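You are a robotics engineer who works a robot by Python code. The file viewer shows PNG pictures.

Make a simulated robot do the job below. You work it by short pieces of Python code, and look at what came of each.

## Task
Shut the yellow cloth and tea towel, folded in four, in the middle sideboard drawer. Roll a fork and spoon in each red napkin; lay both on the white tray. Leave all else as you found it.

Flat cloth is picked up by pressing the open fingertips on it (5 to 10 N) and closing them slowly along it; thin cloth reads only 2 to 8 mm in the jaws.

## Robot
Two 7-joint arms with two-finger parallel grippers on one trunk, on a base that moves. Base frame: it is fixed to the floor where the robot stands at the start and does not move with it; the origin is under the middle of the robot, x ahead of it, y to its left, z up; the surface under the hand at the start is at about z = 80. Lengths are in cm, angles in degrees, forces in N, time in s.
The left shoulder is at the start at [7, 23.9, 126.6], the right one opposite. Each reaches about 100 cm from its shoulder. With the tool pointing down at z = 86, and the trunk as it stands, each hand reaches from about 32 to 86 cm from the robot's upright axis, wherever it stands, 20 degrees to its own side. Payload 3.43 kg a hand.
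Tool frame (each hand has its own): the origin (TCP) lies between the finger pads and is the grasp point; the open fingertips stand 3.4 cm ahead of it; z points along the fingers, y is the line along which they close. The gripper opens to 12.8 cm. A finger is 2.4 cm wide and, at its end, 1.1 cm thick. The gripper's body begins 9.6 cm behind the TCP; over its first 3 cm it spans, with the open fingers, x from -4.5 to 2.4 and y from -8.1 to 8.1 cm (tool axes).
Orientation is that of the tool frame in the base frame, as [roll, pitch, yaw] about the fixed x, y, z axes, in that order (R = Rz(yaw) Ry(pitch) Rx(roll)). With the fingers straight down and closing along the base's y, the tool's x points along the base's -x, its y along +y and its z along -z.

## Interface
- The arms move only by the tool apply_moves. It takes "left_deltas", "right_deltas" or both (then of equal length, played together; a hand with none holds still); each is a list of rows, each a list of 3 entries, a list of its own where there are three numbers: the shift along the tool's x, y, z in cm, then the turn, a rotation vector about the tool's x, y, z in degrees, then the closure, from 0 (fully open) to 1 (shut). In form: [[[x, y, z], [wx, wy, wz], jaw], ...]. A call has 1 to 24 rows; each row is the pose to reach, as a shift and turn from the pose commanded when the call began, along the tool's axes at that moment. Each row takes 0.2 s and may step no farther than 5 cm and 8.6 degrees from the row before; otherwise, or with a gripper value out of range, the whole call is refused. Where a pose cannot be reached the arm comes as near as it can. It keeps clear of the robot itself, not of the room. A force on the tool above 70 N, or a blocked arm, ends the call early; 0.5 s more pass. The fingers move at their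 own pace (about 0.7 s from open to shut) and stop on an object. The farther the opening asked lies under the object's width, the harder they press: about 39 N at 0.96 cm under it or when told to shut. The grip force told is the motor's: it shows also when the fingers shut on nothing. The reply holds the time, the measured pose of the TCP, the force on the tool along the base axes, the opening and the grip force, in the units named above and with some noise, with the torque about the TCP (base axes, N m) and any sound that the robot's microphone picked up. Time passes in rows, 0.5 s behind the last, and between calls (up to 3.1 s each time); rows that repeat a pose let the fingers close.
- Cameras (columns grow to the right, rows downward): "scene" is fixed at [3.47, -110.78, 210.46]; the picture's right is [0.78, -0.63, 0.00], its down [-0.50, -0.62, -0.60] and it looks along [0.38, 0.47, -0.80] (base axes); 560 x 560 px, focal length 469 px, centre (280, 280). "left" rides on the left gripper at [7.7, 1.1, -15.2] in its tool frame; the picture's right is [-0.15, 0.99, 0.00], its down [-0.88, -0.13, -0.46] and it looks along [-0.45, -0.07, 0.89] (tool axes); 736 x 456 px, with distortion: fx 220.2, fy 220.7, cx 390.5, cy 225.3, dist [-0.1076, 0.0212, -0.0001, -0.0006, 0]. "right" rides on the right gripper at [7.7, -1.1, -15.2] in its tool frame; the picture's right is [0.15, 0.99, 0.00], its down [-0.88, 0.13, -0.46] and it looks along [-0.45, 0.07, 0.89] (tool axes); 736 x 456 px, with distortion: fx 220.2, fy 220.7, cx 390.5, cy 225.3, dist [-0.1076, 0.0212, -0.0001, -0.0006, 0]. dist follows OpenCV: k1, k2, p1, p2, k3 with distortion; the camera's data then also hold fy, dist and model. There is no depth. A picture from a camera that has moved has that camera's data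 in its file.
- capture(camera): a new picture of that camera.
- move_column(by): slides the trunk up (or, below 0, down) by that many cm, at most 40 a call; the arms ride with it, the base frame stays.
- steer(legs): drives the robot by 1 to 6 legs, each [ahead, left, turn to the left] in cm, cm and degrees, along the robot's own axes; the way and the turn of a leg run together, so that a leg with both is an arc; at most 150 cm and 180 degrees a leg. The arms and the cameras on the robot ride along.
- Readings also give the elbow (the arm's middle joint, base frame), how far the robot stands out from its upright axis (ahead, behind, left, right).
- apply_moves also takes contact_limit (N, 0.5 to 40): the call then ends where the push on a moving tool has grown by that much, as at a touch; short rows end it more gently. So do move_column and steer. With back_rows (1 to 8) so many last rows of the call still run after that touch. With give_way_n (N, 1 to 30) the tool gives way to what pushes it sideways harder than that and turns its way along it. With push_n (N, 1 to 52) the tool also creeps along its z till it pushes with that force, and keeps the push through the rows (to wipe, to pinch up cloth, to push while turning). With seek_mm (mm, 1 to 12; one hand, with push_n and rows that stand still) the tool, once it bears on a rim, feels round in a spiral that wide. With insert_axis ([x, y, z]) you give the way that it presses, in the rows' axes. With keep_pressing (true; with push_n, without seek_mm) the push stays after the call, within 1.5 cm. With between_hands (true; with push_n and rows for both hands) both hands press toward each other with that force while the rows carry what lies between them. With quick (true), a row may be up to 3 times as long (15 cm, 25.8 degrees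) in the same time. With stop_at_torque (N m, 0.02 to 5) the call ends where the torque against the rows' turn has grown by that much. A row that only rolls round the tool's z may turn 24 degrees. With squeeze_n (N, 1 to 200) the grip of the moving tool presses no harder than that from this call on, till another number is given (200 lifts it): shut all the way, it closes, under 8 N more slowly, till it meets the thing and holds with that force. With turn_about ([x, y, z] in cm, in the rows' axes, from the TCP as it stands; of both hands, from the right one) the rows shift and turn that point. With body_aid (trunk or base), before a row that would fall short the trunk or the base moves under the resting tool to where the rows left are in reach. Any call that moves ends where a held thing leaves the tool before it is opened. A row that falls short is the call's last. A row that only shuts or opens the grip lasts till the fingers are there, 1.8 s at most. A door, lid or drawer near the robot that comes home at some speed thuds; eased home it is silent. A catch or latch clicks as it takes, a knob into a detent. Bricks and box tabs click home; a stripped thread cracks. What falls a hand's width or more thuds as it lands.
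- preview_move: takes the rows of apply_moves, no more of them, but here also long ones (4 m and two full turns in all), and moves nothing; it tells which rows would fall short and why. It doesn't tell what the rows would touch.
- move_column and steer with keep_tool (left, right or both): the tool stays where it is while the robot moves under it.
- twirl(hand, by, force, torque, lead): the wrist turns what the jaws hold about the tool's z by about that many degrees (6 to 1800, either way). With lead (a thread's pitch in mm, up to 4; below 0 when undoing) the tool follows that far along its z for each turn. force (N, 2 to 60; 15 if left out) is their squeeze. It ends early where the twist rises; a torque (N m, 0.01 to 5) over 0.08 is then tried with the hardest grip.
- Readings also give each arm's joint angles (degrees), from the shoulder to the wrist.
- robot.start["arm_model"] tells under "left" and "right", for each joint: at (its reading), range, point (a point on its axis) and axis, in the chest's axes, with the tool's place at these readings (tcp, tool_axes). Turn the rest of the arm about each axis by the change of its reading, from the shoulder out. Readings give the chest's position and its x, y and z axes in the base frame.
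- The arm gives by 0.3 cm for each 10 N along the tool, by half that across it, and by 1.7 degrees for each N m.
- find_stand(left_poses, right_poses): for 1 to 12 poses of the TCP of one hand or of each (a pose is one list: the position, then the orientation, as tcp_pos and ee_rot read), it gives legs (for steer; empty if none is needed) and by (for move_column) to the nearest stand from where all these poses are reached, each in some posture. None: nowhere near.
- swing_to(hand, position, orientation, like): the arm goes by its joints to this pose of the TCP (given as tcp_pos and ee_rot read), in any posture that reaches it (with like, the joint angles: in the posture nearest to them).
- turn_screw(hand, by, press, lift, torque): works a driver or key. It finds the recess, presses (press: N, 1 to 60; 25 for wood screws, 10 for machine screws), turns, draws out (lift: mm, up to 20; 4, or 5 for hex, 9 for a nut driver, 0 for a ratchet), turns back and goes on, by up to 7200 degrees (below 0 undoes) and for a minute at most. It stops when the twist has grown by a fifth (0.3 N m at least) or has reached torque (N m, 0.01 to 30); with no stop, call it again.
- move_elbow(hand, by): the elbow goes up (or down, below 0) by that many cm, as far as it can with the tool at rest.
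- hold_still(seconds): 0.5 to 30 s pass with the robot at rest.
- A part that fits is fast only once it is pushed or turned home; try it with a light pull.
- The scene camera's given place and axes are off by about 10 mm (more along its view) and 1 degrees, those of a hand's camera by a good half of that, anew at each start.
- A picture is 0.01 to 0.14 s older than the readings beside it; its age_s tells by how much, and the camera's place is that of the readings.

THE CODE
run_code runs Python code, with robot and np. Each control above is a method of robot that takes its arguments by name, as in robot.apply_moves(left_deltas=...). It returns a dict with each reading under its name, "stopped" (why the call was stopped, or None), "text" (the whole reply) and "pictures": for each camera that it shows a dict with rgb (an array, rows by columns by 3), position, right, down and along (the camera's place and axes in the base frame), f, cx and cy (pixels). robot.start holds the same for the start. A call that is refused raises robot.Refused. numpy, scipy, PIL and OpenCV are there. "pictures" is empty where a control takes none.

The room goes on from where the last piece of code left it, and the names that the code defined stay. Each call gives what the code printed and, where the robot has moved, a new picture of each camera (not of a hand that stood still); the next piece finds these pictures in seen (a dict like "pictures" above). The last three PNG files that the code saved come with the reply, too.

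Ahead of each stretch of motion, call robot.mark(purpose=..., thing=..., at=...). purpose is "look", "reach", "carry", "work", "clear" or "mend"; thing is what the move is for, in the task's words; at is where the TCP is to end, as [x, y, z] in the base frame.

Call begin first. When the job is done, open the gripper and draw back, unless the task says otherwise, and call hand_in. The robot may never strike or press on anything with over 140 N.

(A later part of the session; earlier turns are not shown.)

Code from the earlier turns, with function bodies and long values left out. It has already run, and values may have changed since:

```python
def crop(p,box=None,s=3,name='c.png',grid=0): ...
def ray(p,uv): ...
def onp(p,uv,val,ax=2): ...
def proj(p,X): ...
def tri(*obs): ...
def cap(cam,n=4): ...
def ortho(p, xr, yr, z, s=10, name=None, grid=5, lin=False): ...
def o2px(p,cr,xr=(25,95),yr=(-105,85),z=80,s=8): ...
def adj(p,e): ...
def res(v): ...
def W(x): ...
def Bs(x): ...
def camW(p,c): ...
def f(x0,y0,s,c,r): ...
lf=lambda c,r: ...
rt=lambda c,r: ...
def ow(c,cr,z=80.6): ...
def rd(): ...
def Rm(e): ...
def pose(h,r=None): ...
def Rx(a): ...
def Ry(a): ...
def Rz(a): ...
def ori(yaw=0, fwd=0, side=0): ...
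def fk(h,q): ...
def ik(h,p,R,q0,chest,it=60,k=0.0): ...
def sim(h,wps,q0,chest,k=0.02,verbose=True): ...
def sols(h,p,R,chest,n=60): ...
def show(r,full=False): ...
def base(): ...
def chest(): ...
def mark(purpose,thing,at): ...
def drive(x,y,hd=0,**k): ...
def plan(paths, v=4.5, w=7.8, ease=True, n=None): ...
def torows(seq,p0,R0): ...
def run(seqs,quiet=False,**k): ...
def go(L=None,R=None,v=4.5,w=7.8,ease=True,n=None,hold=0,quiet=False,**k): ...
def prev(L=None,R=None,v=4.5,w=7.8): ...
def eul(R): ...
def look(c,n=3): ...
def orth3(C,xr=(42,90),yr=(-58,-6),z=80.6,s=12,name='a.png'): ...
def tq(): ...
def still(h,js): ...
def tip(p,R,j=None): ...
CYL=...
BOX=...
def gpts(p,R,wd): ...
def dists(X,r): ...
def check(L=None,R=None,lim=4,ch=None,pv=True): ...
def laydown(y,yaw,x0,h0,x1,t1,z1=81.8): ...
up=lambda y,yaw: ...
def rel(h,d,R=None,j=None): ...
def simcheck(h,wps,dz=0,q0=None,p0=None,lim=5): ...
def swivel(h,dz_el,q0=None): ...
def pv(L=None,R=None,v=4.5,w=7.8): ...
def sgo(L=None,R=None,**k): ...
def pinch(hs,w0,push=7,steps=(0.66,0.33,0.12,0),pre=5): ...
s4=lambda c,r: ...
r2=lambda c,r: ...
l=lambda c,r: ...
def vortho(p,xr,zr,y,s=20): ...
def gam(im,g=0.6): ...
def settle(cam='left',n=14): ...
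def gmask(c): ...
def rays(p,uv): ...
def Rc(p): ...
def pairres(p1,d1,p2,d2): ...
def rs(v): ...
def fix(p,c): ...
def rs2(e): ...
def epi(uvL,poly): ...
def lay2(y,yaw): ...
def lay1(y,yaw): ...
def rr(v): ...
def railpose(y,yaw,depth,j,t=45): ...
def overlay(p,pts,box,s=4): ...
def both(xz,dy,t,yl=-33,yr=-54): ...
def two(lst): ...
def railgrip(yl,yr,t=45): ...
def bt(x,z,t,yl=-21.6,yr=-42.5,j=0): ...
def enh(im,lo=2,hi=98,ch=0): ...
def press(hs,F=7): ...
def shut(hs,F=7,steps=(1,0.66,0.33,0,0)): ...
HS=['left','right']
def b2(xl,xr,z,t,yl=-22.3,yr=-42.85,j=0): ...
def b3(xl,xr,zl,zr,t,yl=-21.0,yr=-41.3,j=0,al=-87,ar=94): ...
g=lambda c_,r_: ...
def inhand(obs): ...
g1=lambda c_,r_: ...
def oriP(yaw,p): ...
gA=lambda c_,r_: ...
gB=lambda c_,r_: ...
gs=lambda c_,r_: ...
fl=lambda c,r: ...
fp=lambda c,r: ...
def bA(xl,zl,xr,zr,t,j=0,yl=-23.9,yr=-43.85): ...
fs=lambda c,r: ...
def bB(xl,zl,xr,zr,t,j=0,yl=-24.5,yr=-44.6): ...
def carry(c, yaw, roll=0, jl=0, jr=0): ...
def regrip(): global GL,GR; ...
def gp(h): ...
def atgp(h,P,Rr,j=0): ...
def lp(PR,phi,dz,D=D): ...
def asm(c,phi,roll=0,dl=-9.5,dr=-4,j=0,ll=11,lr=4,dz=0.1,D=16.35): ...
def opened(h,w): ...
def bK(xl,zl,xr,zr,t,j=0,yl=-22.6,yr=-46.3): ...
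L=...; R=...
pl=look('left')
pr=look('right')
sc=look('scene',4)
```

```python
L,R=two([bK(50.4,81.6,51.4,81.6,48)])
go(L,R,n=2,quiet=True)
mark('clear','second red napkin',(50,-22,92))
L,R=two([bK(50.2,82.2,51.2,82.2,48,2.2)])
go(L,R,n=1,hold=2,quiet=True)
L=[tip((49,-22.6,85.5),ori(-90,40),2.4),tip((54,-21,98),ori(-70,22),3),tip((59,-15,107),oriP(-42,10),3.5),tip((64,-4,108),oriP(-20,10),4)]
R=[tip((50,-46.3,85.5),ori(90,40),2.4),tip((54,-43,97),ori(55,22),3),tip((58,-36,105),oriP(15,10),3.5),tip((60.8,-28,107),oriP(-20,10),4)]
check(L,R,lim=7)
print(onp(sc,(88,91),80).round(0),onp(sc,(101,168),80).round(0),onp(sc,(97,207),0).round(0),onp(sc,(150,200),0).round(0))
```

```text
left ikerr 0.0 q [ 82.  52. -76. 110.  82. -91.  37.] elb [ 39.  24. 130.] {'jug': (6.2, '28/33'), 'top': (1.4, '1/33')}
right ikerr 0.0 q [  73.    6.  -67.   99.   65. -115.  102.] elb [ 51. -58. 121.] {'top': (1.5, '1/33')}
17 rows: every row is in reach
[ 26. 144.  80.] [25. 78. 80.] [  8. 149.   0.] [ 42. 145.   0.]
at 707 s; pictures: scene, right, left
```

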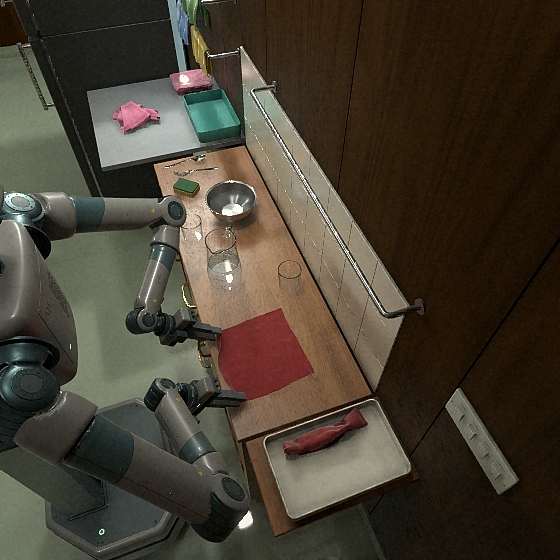

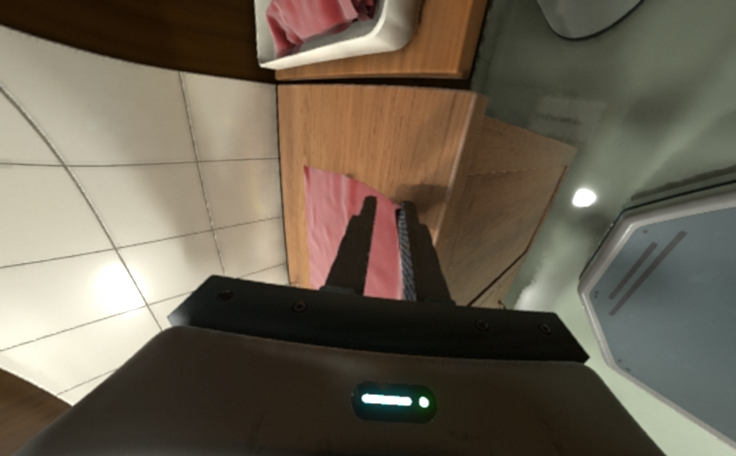

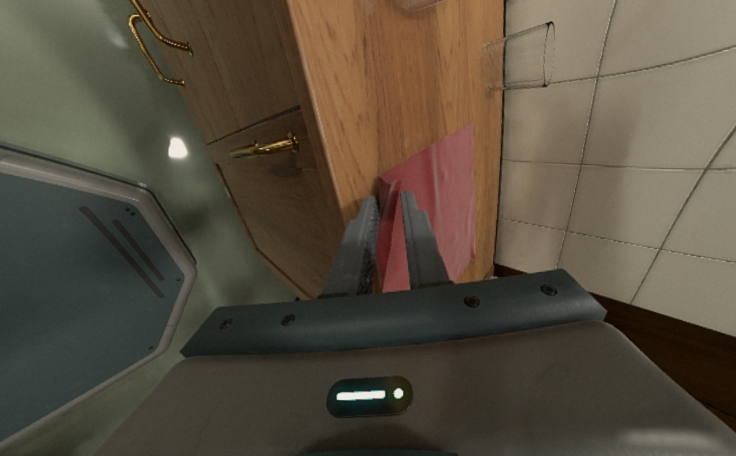

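```python
mark('reach','second fork',(61,61.3,84))
r=go(L,R,v=4.6,w=8)
if not r['stopped']: drive(4,28,20)
pl=look('left'); pr=look('right'); sc=look('scene',4)
crop(pl,None,2,'a.png'); crop(pr,None,2,'b.png'); orth3({'l':pl,'r':pr,'s':sc},(44,82),(42,78),80.8,15,'c.png')
```

```text
t 711.7 stopped: None
  l [ 63.33  -3.74 111.38] z [ 0.16 -0.06 -0.98] y [0.34 0.94 0.  ] F [ 0.4 -0.2  0.2] w 3.97 gf 0.1 q [ 82  52 -76 111  82 -91  38] elb [ 39.  24. 130.]
  r [ 60.46 -27.81 110.29] z [ 0.16 -0.06 -0.99] y [0.35 0.94 0.  ] F [-0.1 -0.7  0.7] w 3.78 gf 0.0 q [ 87  10 -84 100  78 -99 108] elb [ 53. -60. 130.]
  | left joints allow a turn about the tool's z of: [210.0, -130.0]
  | right joints allow a turn about the tool's z of: [70.0, -280.0]
t 716.0 stopped: None
  l [ 51.28  75.68 111.4 ] z [ 0.17  0.   -0.98] y [0. 1. 0.] F [ 0.4 -0.6  0.3] w 3.97 gf 0.0 q [ 82  52 -76 111  82 -91  38] elb [ 19.  93. 130.]
  r [ 56.82  52.09 110.3 ] z [ 0.17  0.   -0.99] y [0. 1. 0.] F [ 0.8 -0.1  0.7] w 3.78 gf 0.1 q [ 87  10 -84 100  78 -99 108] elb [ 60.  19. 130.]
base (array([ 3.73, 28.52]), 19.45) chest [  4.62  28.94 132.57]
at 716 s; pictures: scene, right, left, a.png, b.png, c.png
```

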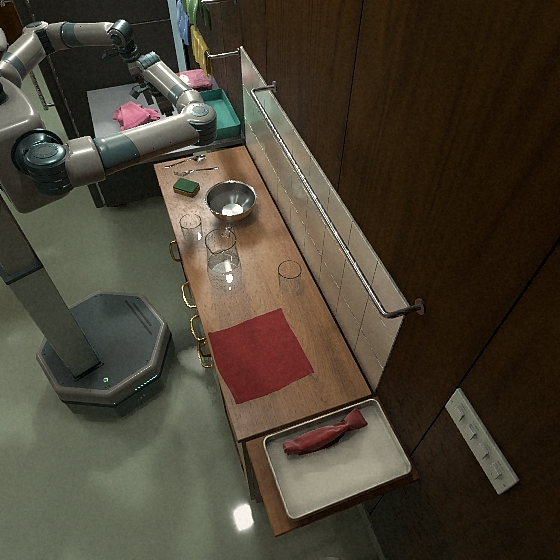

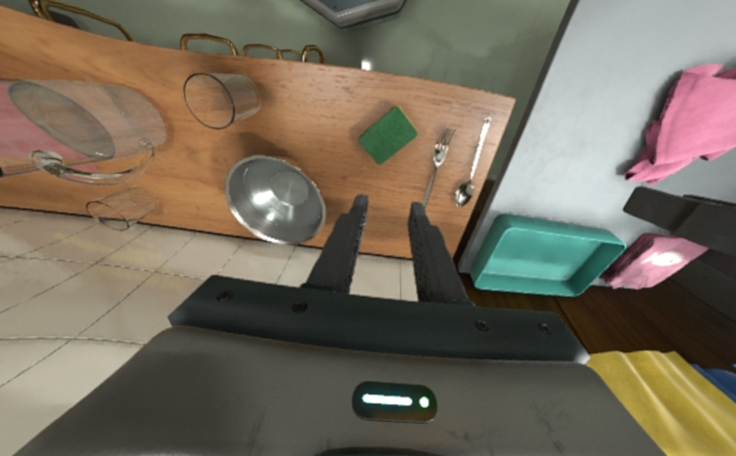

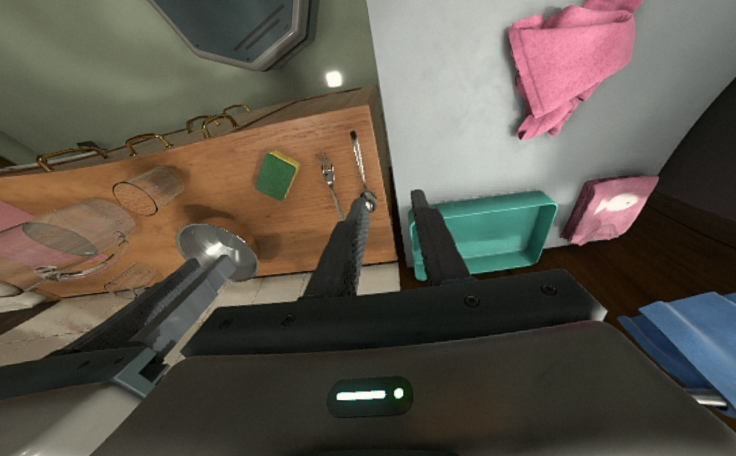

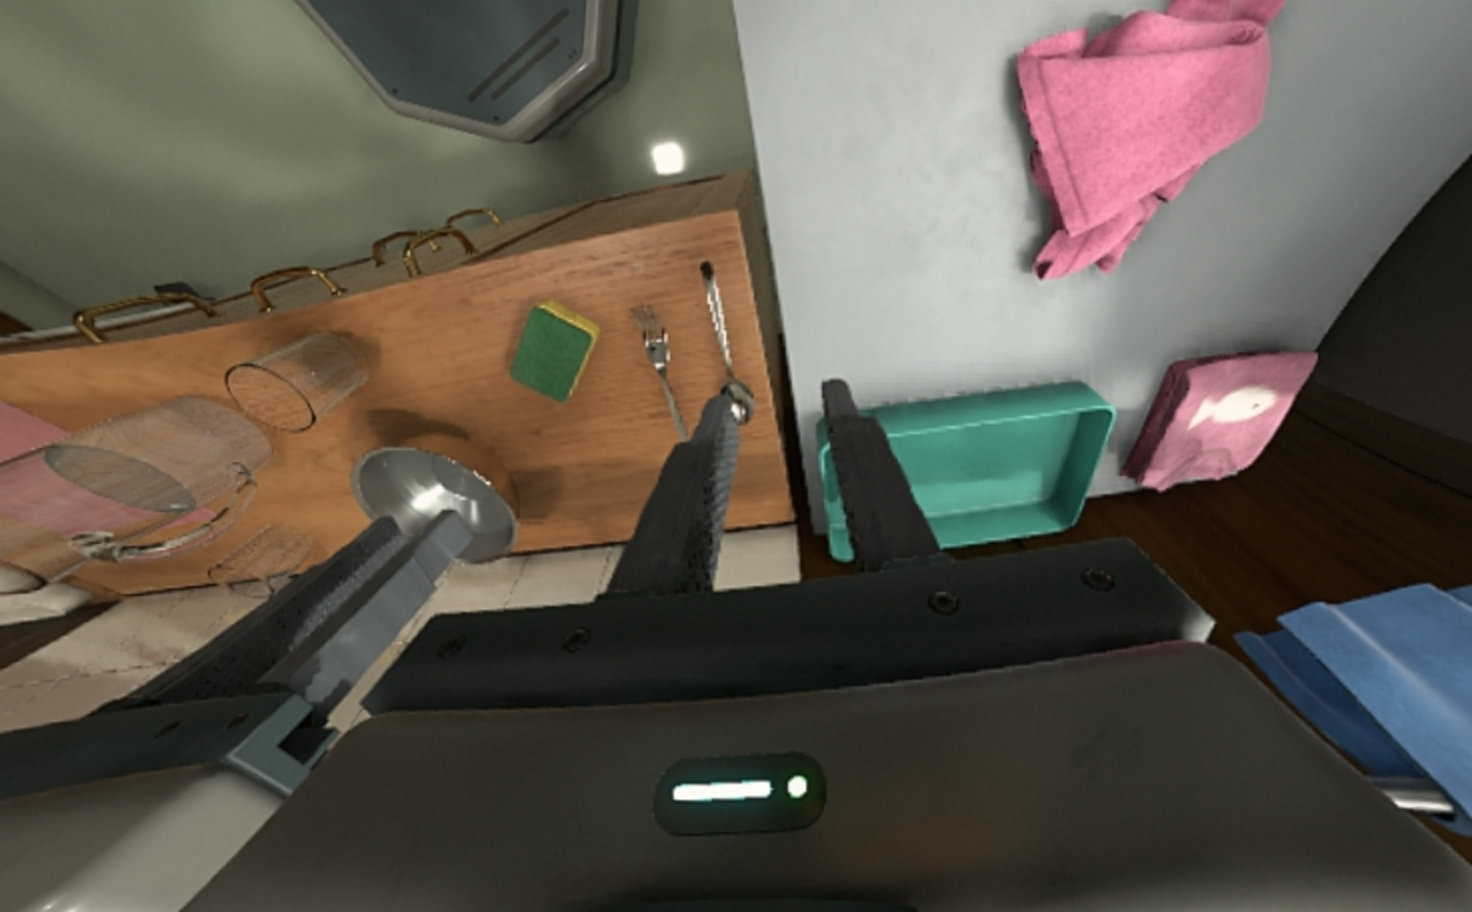

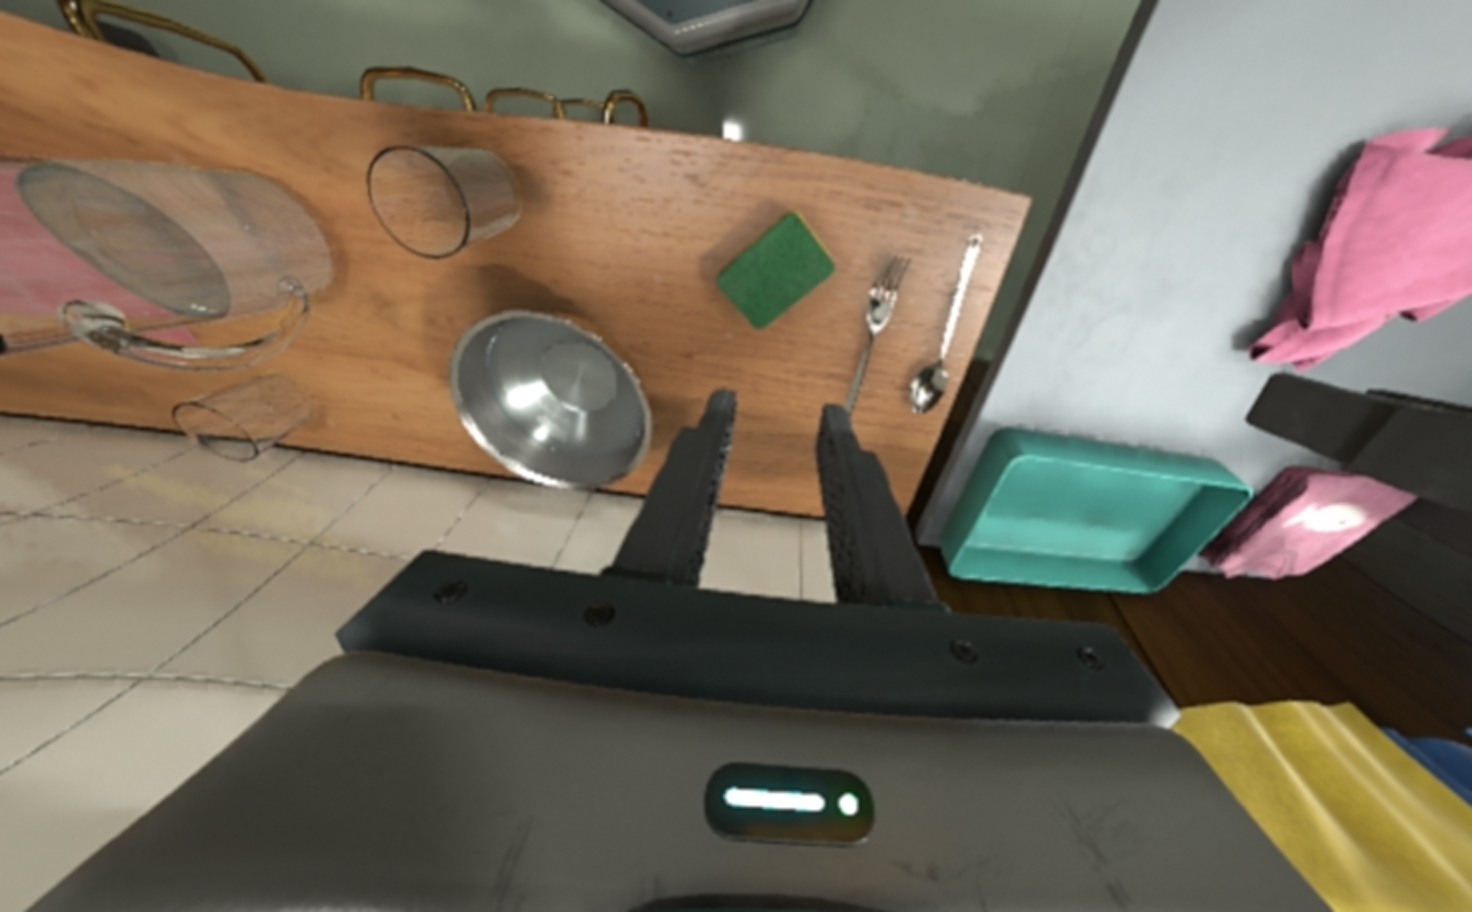

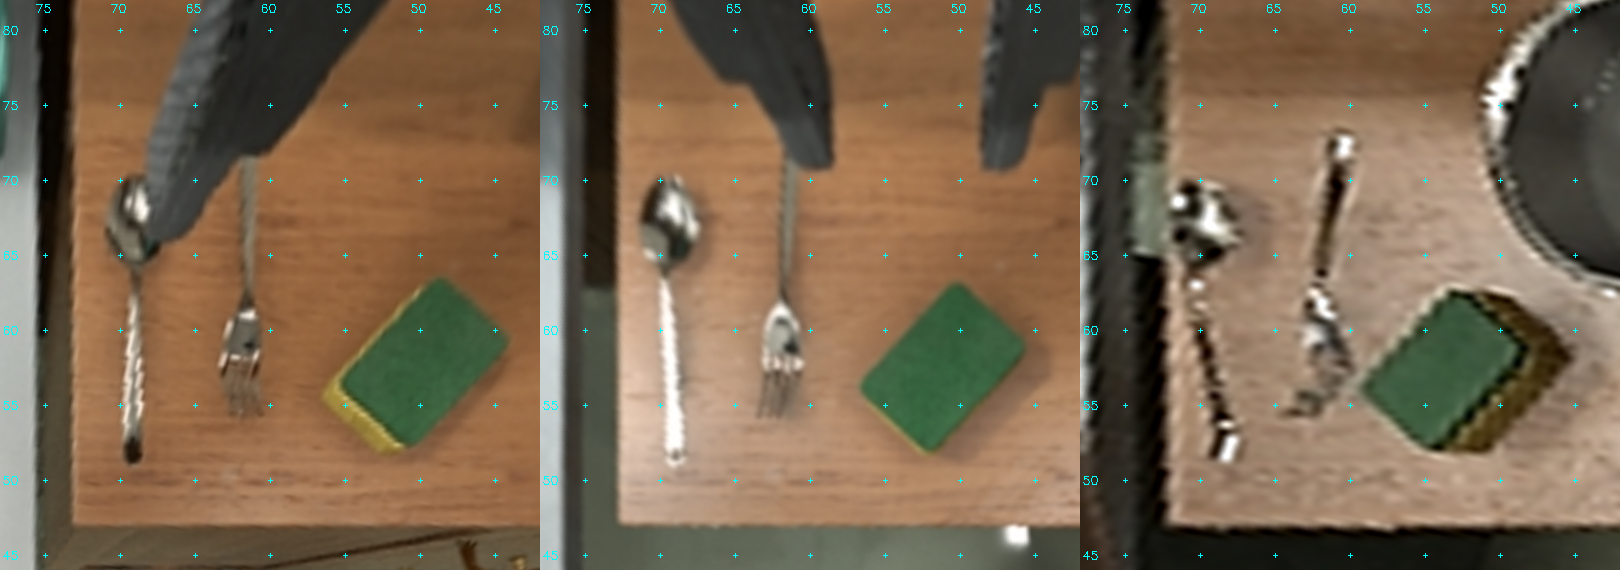

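```python
print('tub far-left top',tri((pl,(558,204)),(pr,(625,245))))
print('tub near-right top',tri((pr,(507,229)),(sc,(198.5,133))),tri((pr,(507,229)),(pl,(412,226))))
print('tub base near-left',tri((pl,(541,192)),(pr,(603,229))))
print('pink tip',tri((pl,(519,138)),(pr,(626,177))))
print('spoon end',tri((pl,(352.5,130.5)),(pr,(488.5,117))),'root',tri((pl,(366,190)),(pr,(471.5,180))))
print('fork root',tri((pl,(331.5,186)),(pr,(436,168))),'tines',tri((pl,(319.5,153)),(pr,(450,128))))
scN=sc
ortho(sc,(44,80),(-52,-14),80.3,22,'a.png')
```

```text
tub far-left top (array([ 70.26, 110.48,  87.63]), [0.12, 0.12])
tub near-right top (array([69.86, 78.17, 87.78]), [0.24, 0.24]) (array([70.06, 78.14, 88.31]), [0.25, 0.25])
tub base near-left (array([ 71.11, 110.85,  80.55]), [0.32, 0.32])
pink tip (array([ 55.68, 100.17,  84.86]), [0.13, 0.13])
spoon end (array([51.13, 69.19, 80.47]), [0.09, 0.09]) root (array([63.14, 69.39, 82.56]), [0.23, 0.23])
fork root (array([62.  , 61.83, 81.09]), [0.12, 0.12]) tines (array([53.81, 62.13, 82.52]), [0.01, 0.01])
at 716 s; pictures: a.png
```

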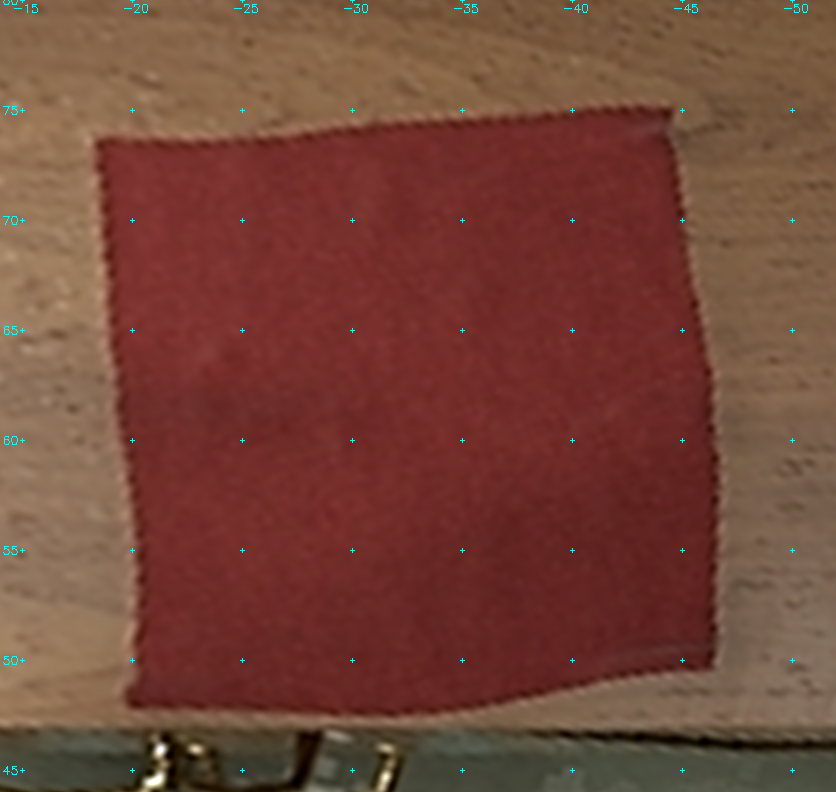

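```python
CYL['tub']=(76,84,9,88.5); BOX['sponge']=(52,63.5,45,57,80,83.5)
Rf=oriP(-2,10)
R=[tip((61,57.5,94),Rf,3.2),tip((63.2,61.6,84.3),Rf,2.8)]
check(None,R,lim=6)
r=go(None,R,v=4.2)
pr=look('right'); crop(pr,(290,60,490,300),4,'a.png',grid=10); ortho(pr,(50,76),(55,73),81.3,30,'b.png')
```

```text
right ikerr 0.0 q [ 71.  -5. -94.  60.  64. -79.  92.] elb [ 54.  29. 118.] {'sponge': (2.2, '14/14'), 'top': (4.1, '14/14')}
7 rows: every row is in reach
t 718.2 stopped: None
  l [ 51.27  75.71 111.4 ] z [ 0.17  0.   -0.98] y [0. 1. 0.] F [ 0.6 -0.1 -0.3] w 3.97 gf 0.0 q [ 82  52 -76 111  82 -92  38] elb [ 19.  93. 130.]
  r [62.64 61.61 87.66] z [ 0.17 -0.01 -0.98] y [ 0.04  1.   -0.  ] F [ 0.2 -0.6  0.9] w 2.88 gf 0.2 q [ 71  -5 -93  61  63 -80  92] elb [ 54.  29. 118.]
  | right joints allow a turn about the tool's z of: [100.0, -260.0]
at 718 s; pictures: scene, right, a.png, b.png
```

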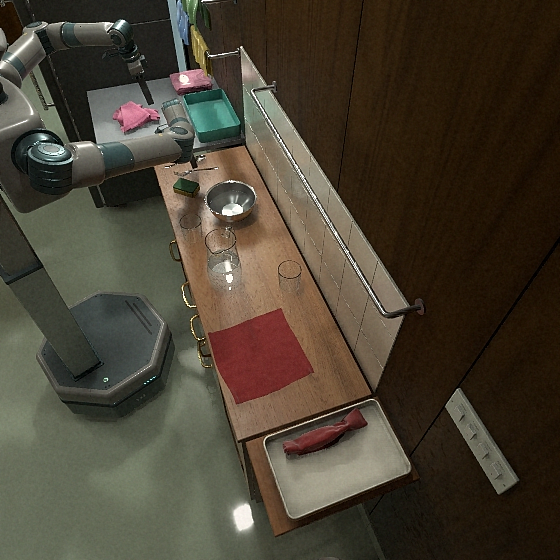

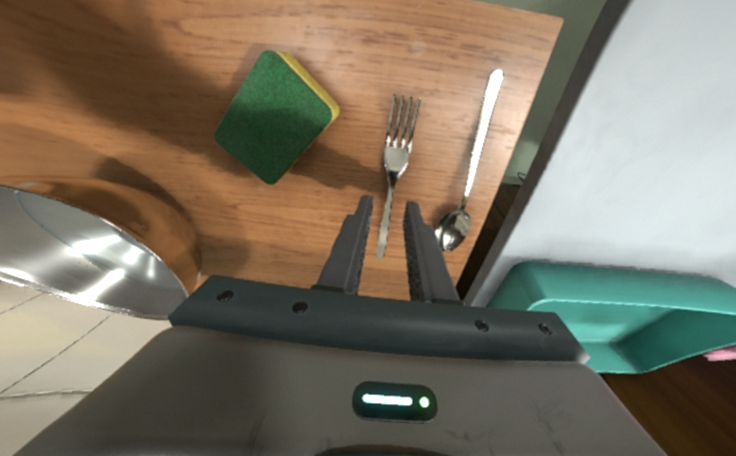

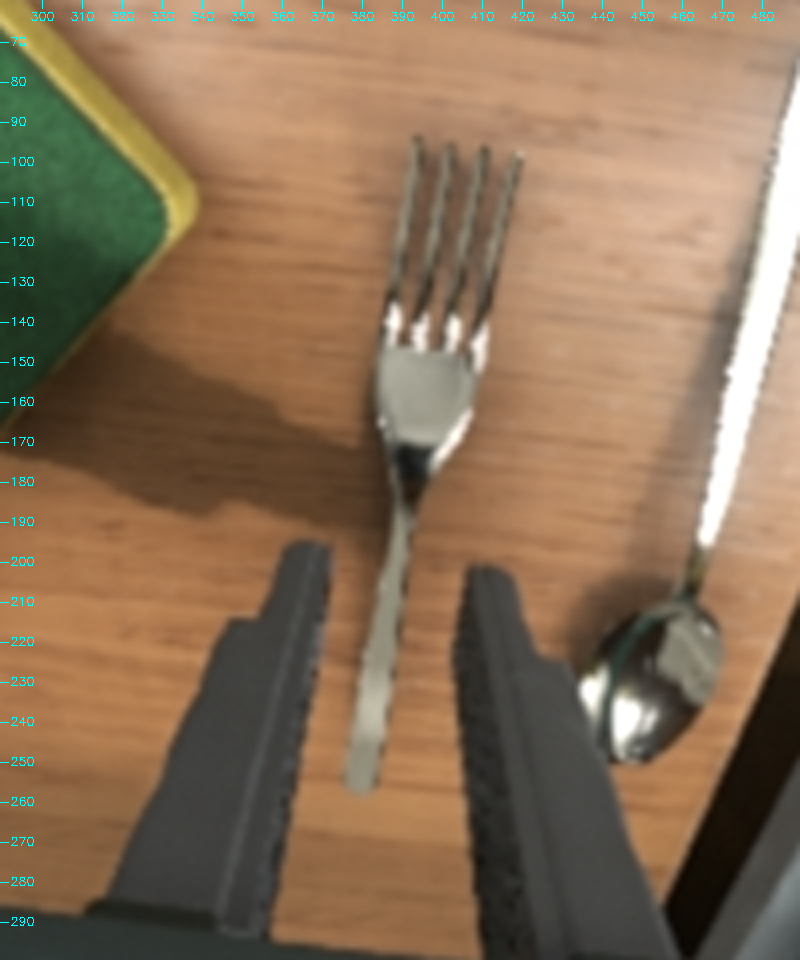

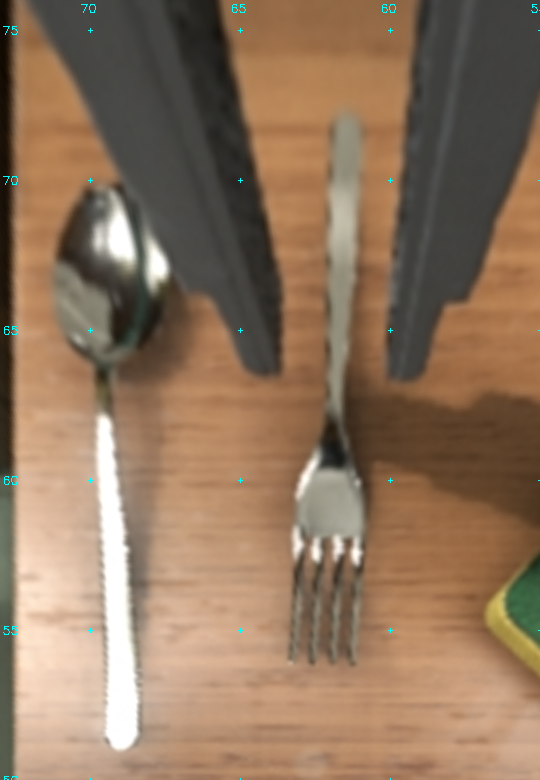

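```python
Rf=oriP(-2.3,10)
r=go(None,[tip((63.9,61.72,80.75),Rf,2.4)],v=2,quiet=True)
run({'right':still('right',[0,0])},squeeze_n=200)
Rs=oriP(1.8,10)
R=[tip((63.6,61,85),Rf,0),tip((62,52,97),oriP(35,10),0),tip((62,42,105),oriP(80,10),0),tip((63.5,34,107),oriP(110,10),0)]
L=[(pose('left')[0],None,4),(pose('left')[0]+[0.5,-0.3,-1],None,4),tip((57,72.5,97),Rs,3.2),tip((61.2,69.45,84.3),Rs,2.8)]
check(L,R,lim=6)
```

```text
t 720.0 stopped: None
  l [ 51.27  75.73 111.38] z [ 0.17  0.   -0.98] y [0. 1. 0.] F [ 0.3 -0.1 -0.1] w 3.97 gf 0.0 q [ 82  52 -76 111  82 -92  38] elb [ 19.  93. 130.]
  r [63.34 61.74 84.05] z [ 0.17 -0.   -0.98] y [0.04 1.   0.  ] F [ 0.7 -0.4  1.3] w 0.64 gf 39.2 q [ 68  -7 -95  55  63 -75  90] elb [ 53.  29. 117.]
  | right joints allow a turn about the tool's z of: [100.0, -260.0]
left ikerr 0.0 q [ 66.  34. -84.  88.  64. -73.  38.] elb [ 27.  85. 117.] {'top': (4.1, '32/32')}
right ikerr 0.0 q [ 89.  41. -86. 108.  94. -84. -23.] elb [ 60.  -4. 132.] {'top': (1.5, '1/32'), 'sponge': (3.3, '3/32')}
17 rows: every row is in reach
at 720 s; pictures: scene, right
```

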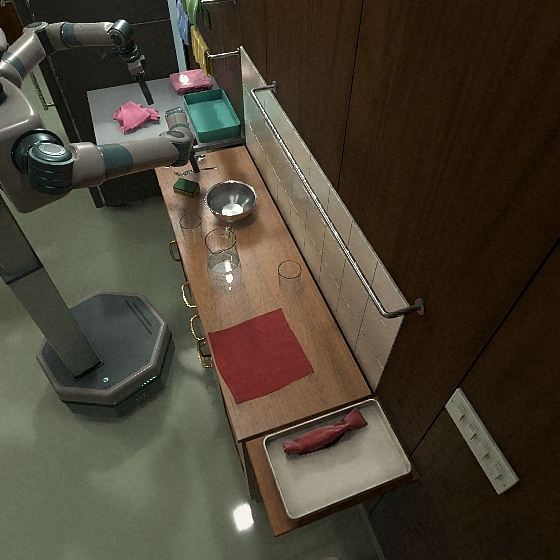

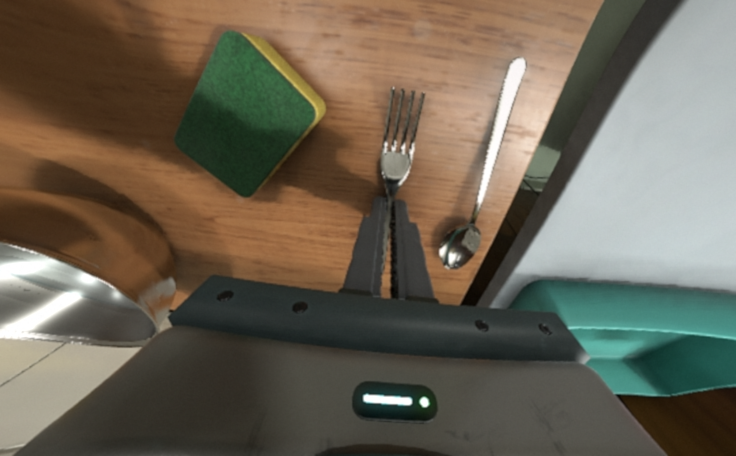

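```python
mark('reach','second spoon',(61.3,69.45,84))
r=go(L,R,v=4.2,w=7.5)
pl=look('left'); pr=look('right'); crop(pl,(290,40,490,300),4,'a.png',grid=10); ortho(pl,(48,76),(60,78),81.4,30,'b.png'); crop(pr,(290,60,490,300),3,'c.png',grid=10)
```

```text
t 725.0 stopped: None
  l [60.67 69.4  87.72] z [ 0.18  0.01 -0.98] y [-0.03  1.   -0.  ] F [-0.  -0.2  1.2] w 2.91 gf 0.1 q [ 65  35 -84  89  63 -74  38] elb [ 27.  85. 117.]
  r [ 63.54  33.42 110.33] z [-0.06  0.17 -0.98] y [-0.94 -0.34  0.  ] F [ 0.7 -0.1 -0.5] w 0.64 gf 39.0 q [ 89  41 -86 110  94 -84 -22] elb [ 60.  -4. 132.]
  | left joints allow a turn about the tool's z of: [210.0, -200.0]
  | right joints allow a turn about the tool's z of: [190.0, -150.0]
at 725 s; pictures: scene, right, left, a.png, b.png, c.png
```

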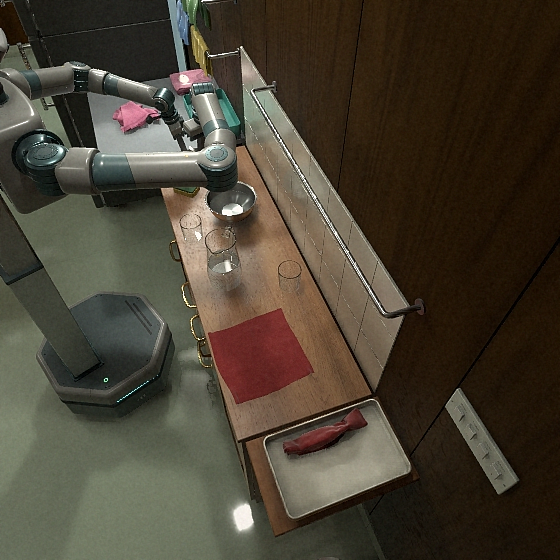

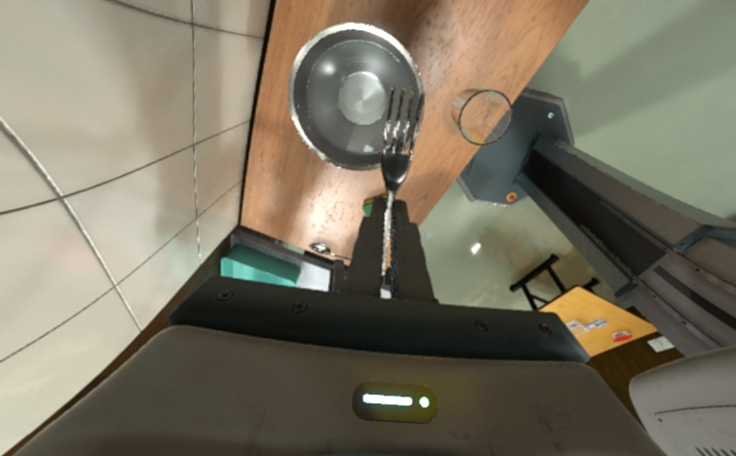

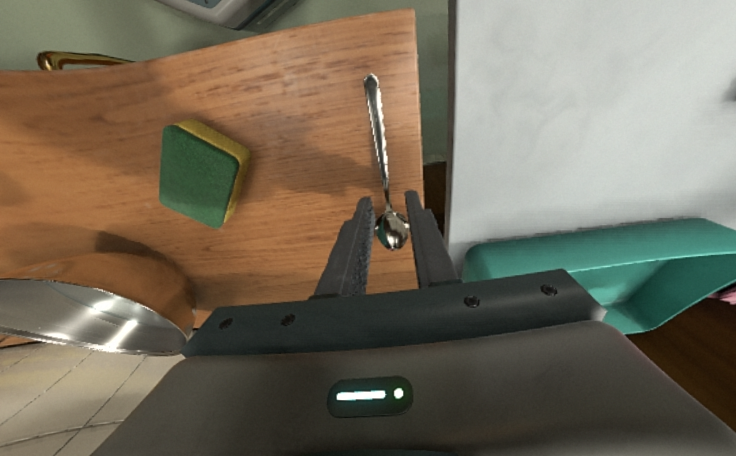

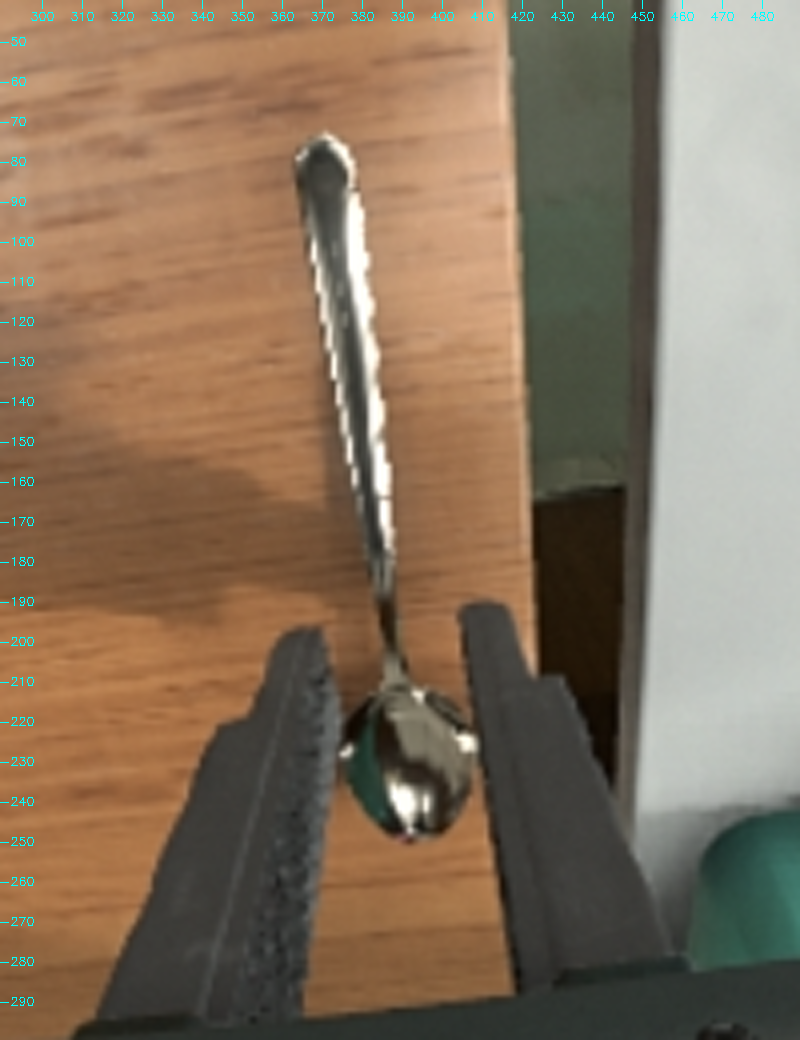

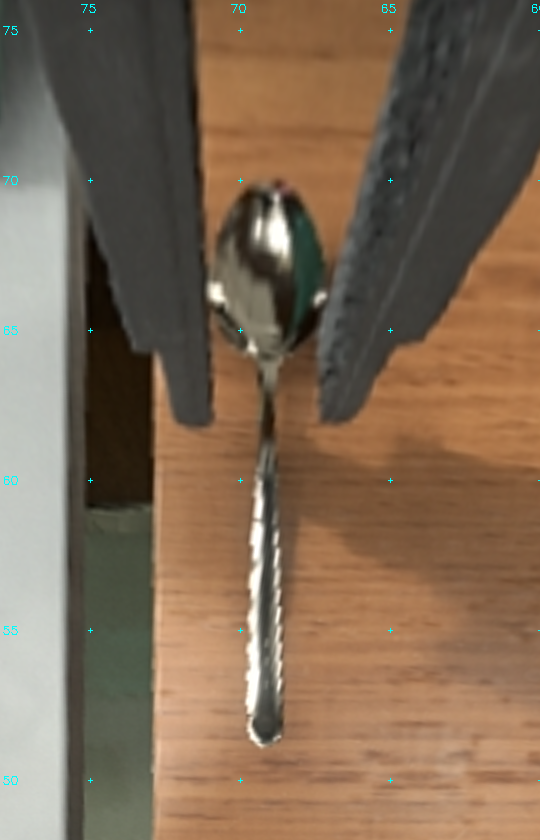

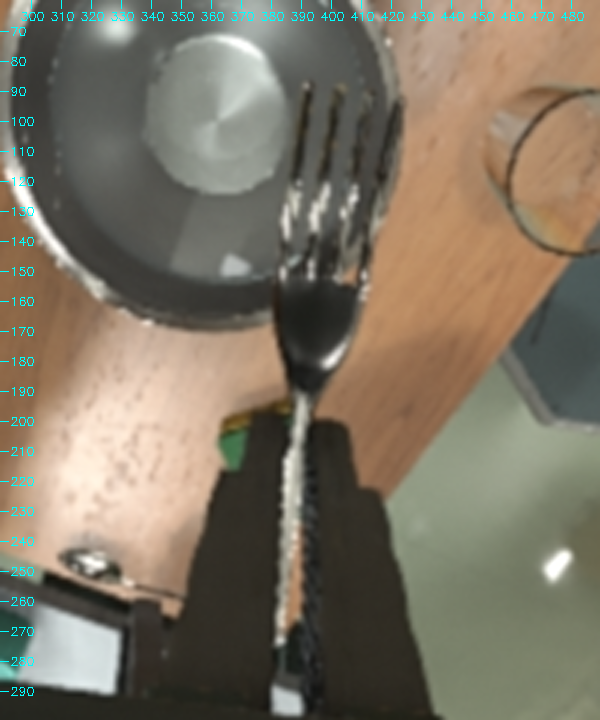

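```python
Rs=oriP(0,10)
r=go([tip((62.0,69.17,80.6),Rs,2.4)],None,v=2,quiet=True)
r=run({'left':still('left',[0,0])},squeeze_n=200)
L=[tip((61.6,68.8,85),Rs,0),tip((59,64,97),oriP(-30,10),0),tip((56.5,59,107),oriP(-70,10),0)]
check(L,None,lim=6)
if 0.4<r['left_gripper_width']<0.8:
    mark('carry','second spoon',(63,-34,84))
    r=go(L,None,v=4,w=7)
    if not r['stopped']: drive(3.4,-32.5,0)
pl=look('left'); pr=look('right'); sc=look('scene',4)
crop(pl,(240,40,540,310),3,'a.png',grid=10); crop(pr,(240,40,540,310),3,'b.png',grid=10)
```

```text
t 727.0 stopped: None
  l [61.39 69.24 83.95] z [ 0.17 -0.   -0.99] y [-0.  1. -0.] F [ 0.5 -0.7  1.1] w 0.54 gf 38.9 q [ 63  32 -85  83  63 -70  34] elb [ 28.  84. 116.]
  r [ 63.6   33.44 110.32] z [-0.06  0.17 -0.98] y [-0.94 -0.34  0.  ] F [ 0.6  0.1 -0.4] w 0.64 gf 38.6 q [ 88  41 -86 109  94 -84 -22] elb [ 60.  -4. 132.]
  | left joints allow a turn about the tool's z of: [210.0, -200.0]
left ikerr 0.0 q [ 84.  34. -80. 103.  90. -89. -21.] elb [ 30.  86. 129.] {'top': (1.4, '1/21')}
11 rows: every row is in reach
t 730.1 stopped: None
  l [ 56.24  59.42 110.24] z [ 0.06 -0.16 -0.98] y [0.94 0.35 0.  ] F [-0.1  0.5  0.1] w 0.54 gf 39.2 q [ 84  34 -80 104  90 -88 -20] elb [ 30.  86. 129.]
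  r [ 63.59  33.43 110.32] z [-0.06  0.17 -0.98] y [-0.94 -0.34  0.  ] F [ 0.6 -0.1 -0.6] w 0.64 gf 39.2 q [ 89  41 -86 109  94 -84 -22] elb [ 60.  -4. 132.]
  | left joints allow a turn about the tool's z of: [150.0, -190.0]
t 733.7 stopped: None
  l [ 63.75 -20.72 110.24] z [ 0.   -0.18 -0.98] y [1.   0.02 0.  ] F [-0.3  0.1 -0.1] w 0.54 gf 39.1 q [ 84  34 -80 104  90 -88 -20] elb [ 48.  13. 129.]
  r [ 62.05 -47.68 110.32] z [-0.    0.18 -0.98] y [-1. -0.  0.] F [ 0.5 -0.7 -0.5] w 0.64 gf 39.0 q [ 89  41 -86 109  94 -84 -22] elb [ 46. -82. 132.]
base (array([  4.38, -32.66]), 0.25) chest [  4.96 -32.42 132.53]
at 734 s; pictures: scene, right, left, a.png, b.png
```

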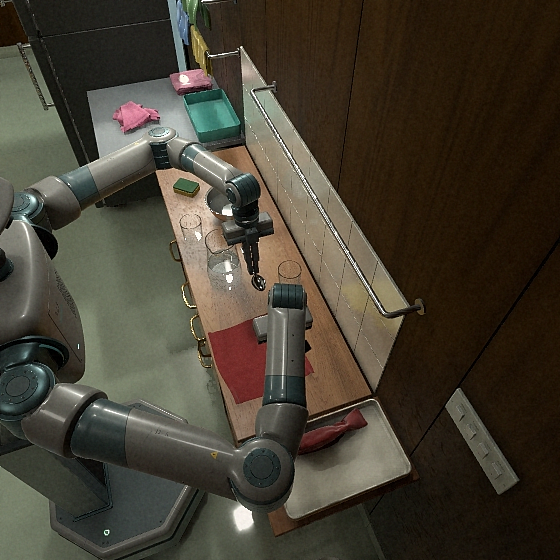

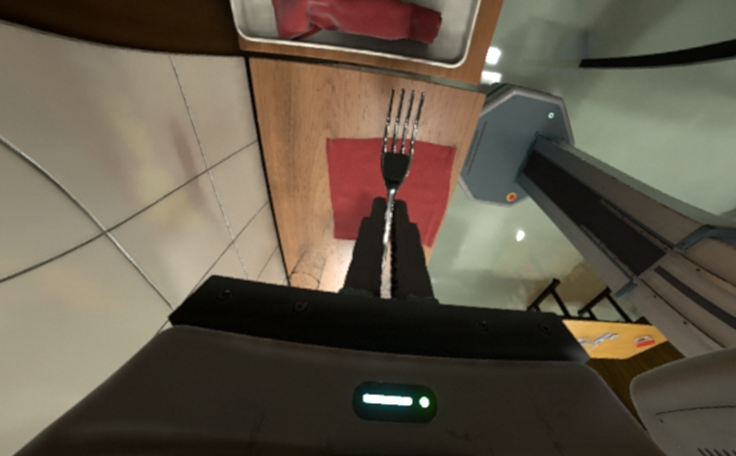

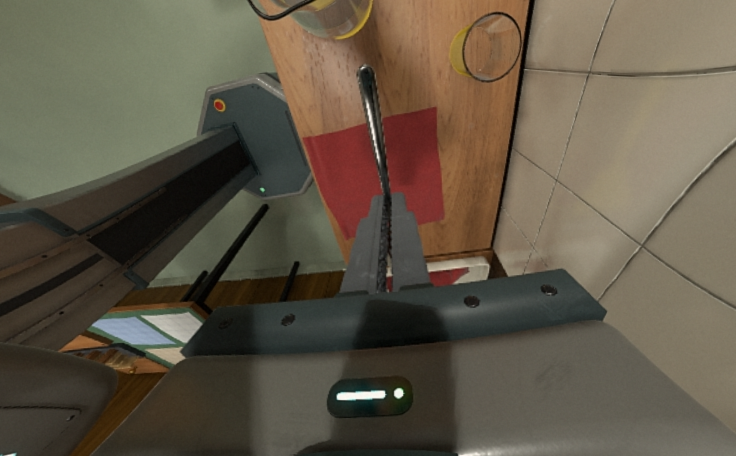

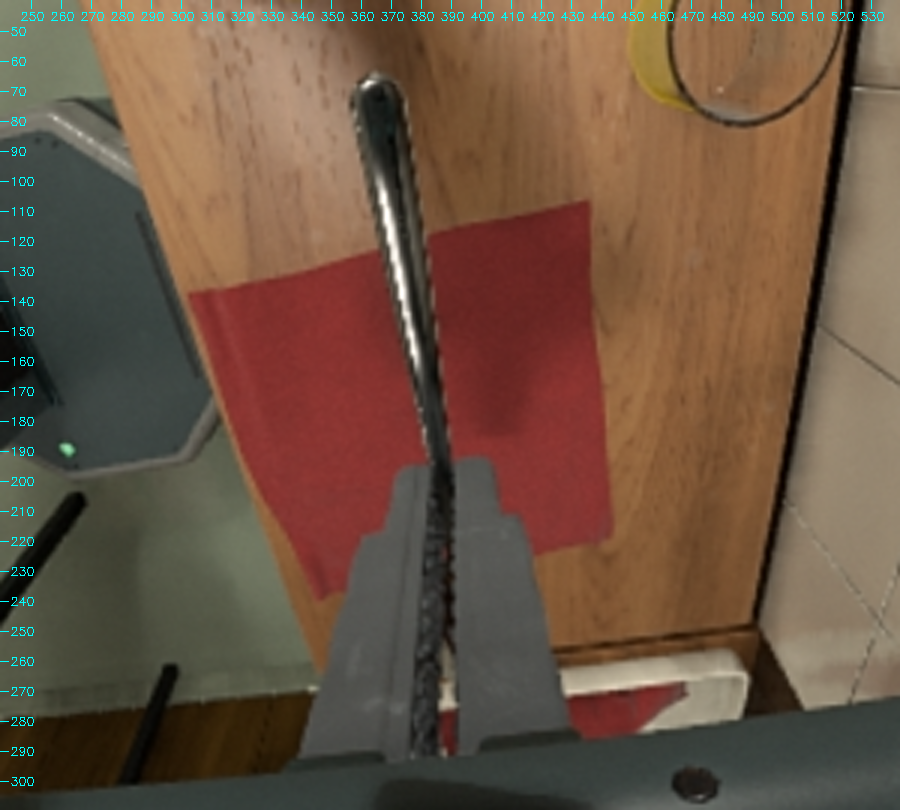

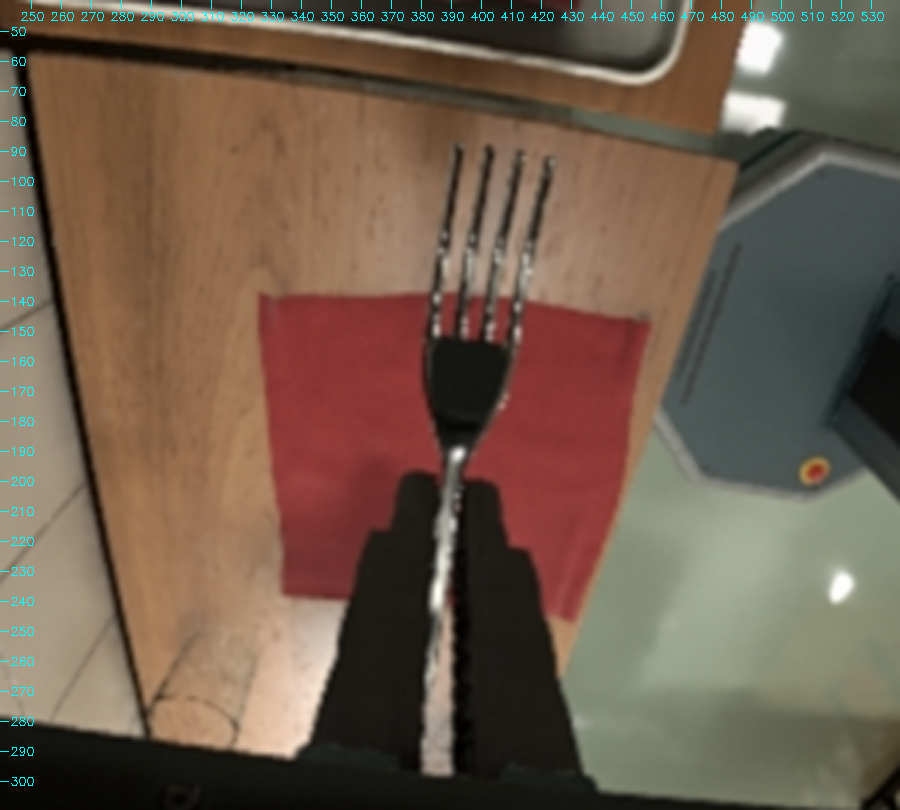

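```python
orth3({'l':pl,'r':pr},(44,80),(-52,-14),80.2,15,'c.png')
Rs=oriP(-86.7,10); Rf=oriP(93.3,10)
L=[tip((63.7,-29,93),Rs,0),tip((63.76,-33.8,82.2),Rs,0)]
R=[tip((63,-51,100),Rf,0),tip((64,-52,94),Rf,0)]
check(L,R,lim=6)
r=go(L,R,v=3.8)
pl=look('left'); pr=look('right')
orth3({'l':pl,'r':pr},(44,80),(-52,-14),80.4,15,'a.png')
```

```text
left ikerr 0.0 q [ 66.  17. -90.  86.  70. -72. -17.] elb [ 50.   1. 115.] {'top': (2.0, '15/15')}
right ikerr 0.0 q [ 78.  44. -91. 102.  85. -74. -36.] elb [ 44. -83. 125.] {}
8 rows: every row is in reach
t 736.5 stopped: None
  l [ 63.68 -33.45  85.56] z [ 0.01 -0.17 -0.99] y [1.   0.06 0.  ] F [-0.4 -0.   0. ] w 0.54 gf 38.8 q [ 66  17 -90  86  69 -72 -16] elb [ 49.   1. 115.]
  r [ 64.01 -52.84  97.36] z [-0.01  0.18 -0.98] y [-1.   -0.05 -0.  ] F [ 0.4 -0.3  0. ] w 0.64 gf 39.1 q [ 78  44 -91 103  85 -74 -35] elb [ 44. -84. 126.]
  | left joints allow a turn about the tool's z of: [160.0, -230.0]
  | right joints allow a turn about the tool's z of: [210.0, -130.0]
at 737 s; pictures: scene, right, left, c.png, a.png
```

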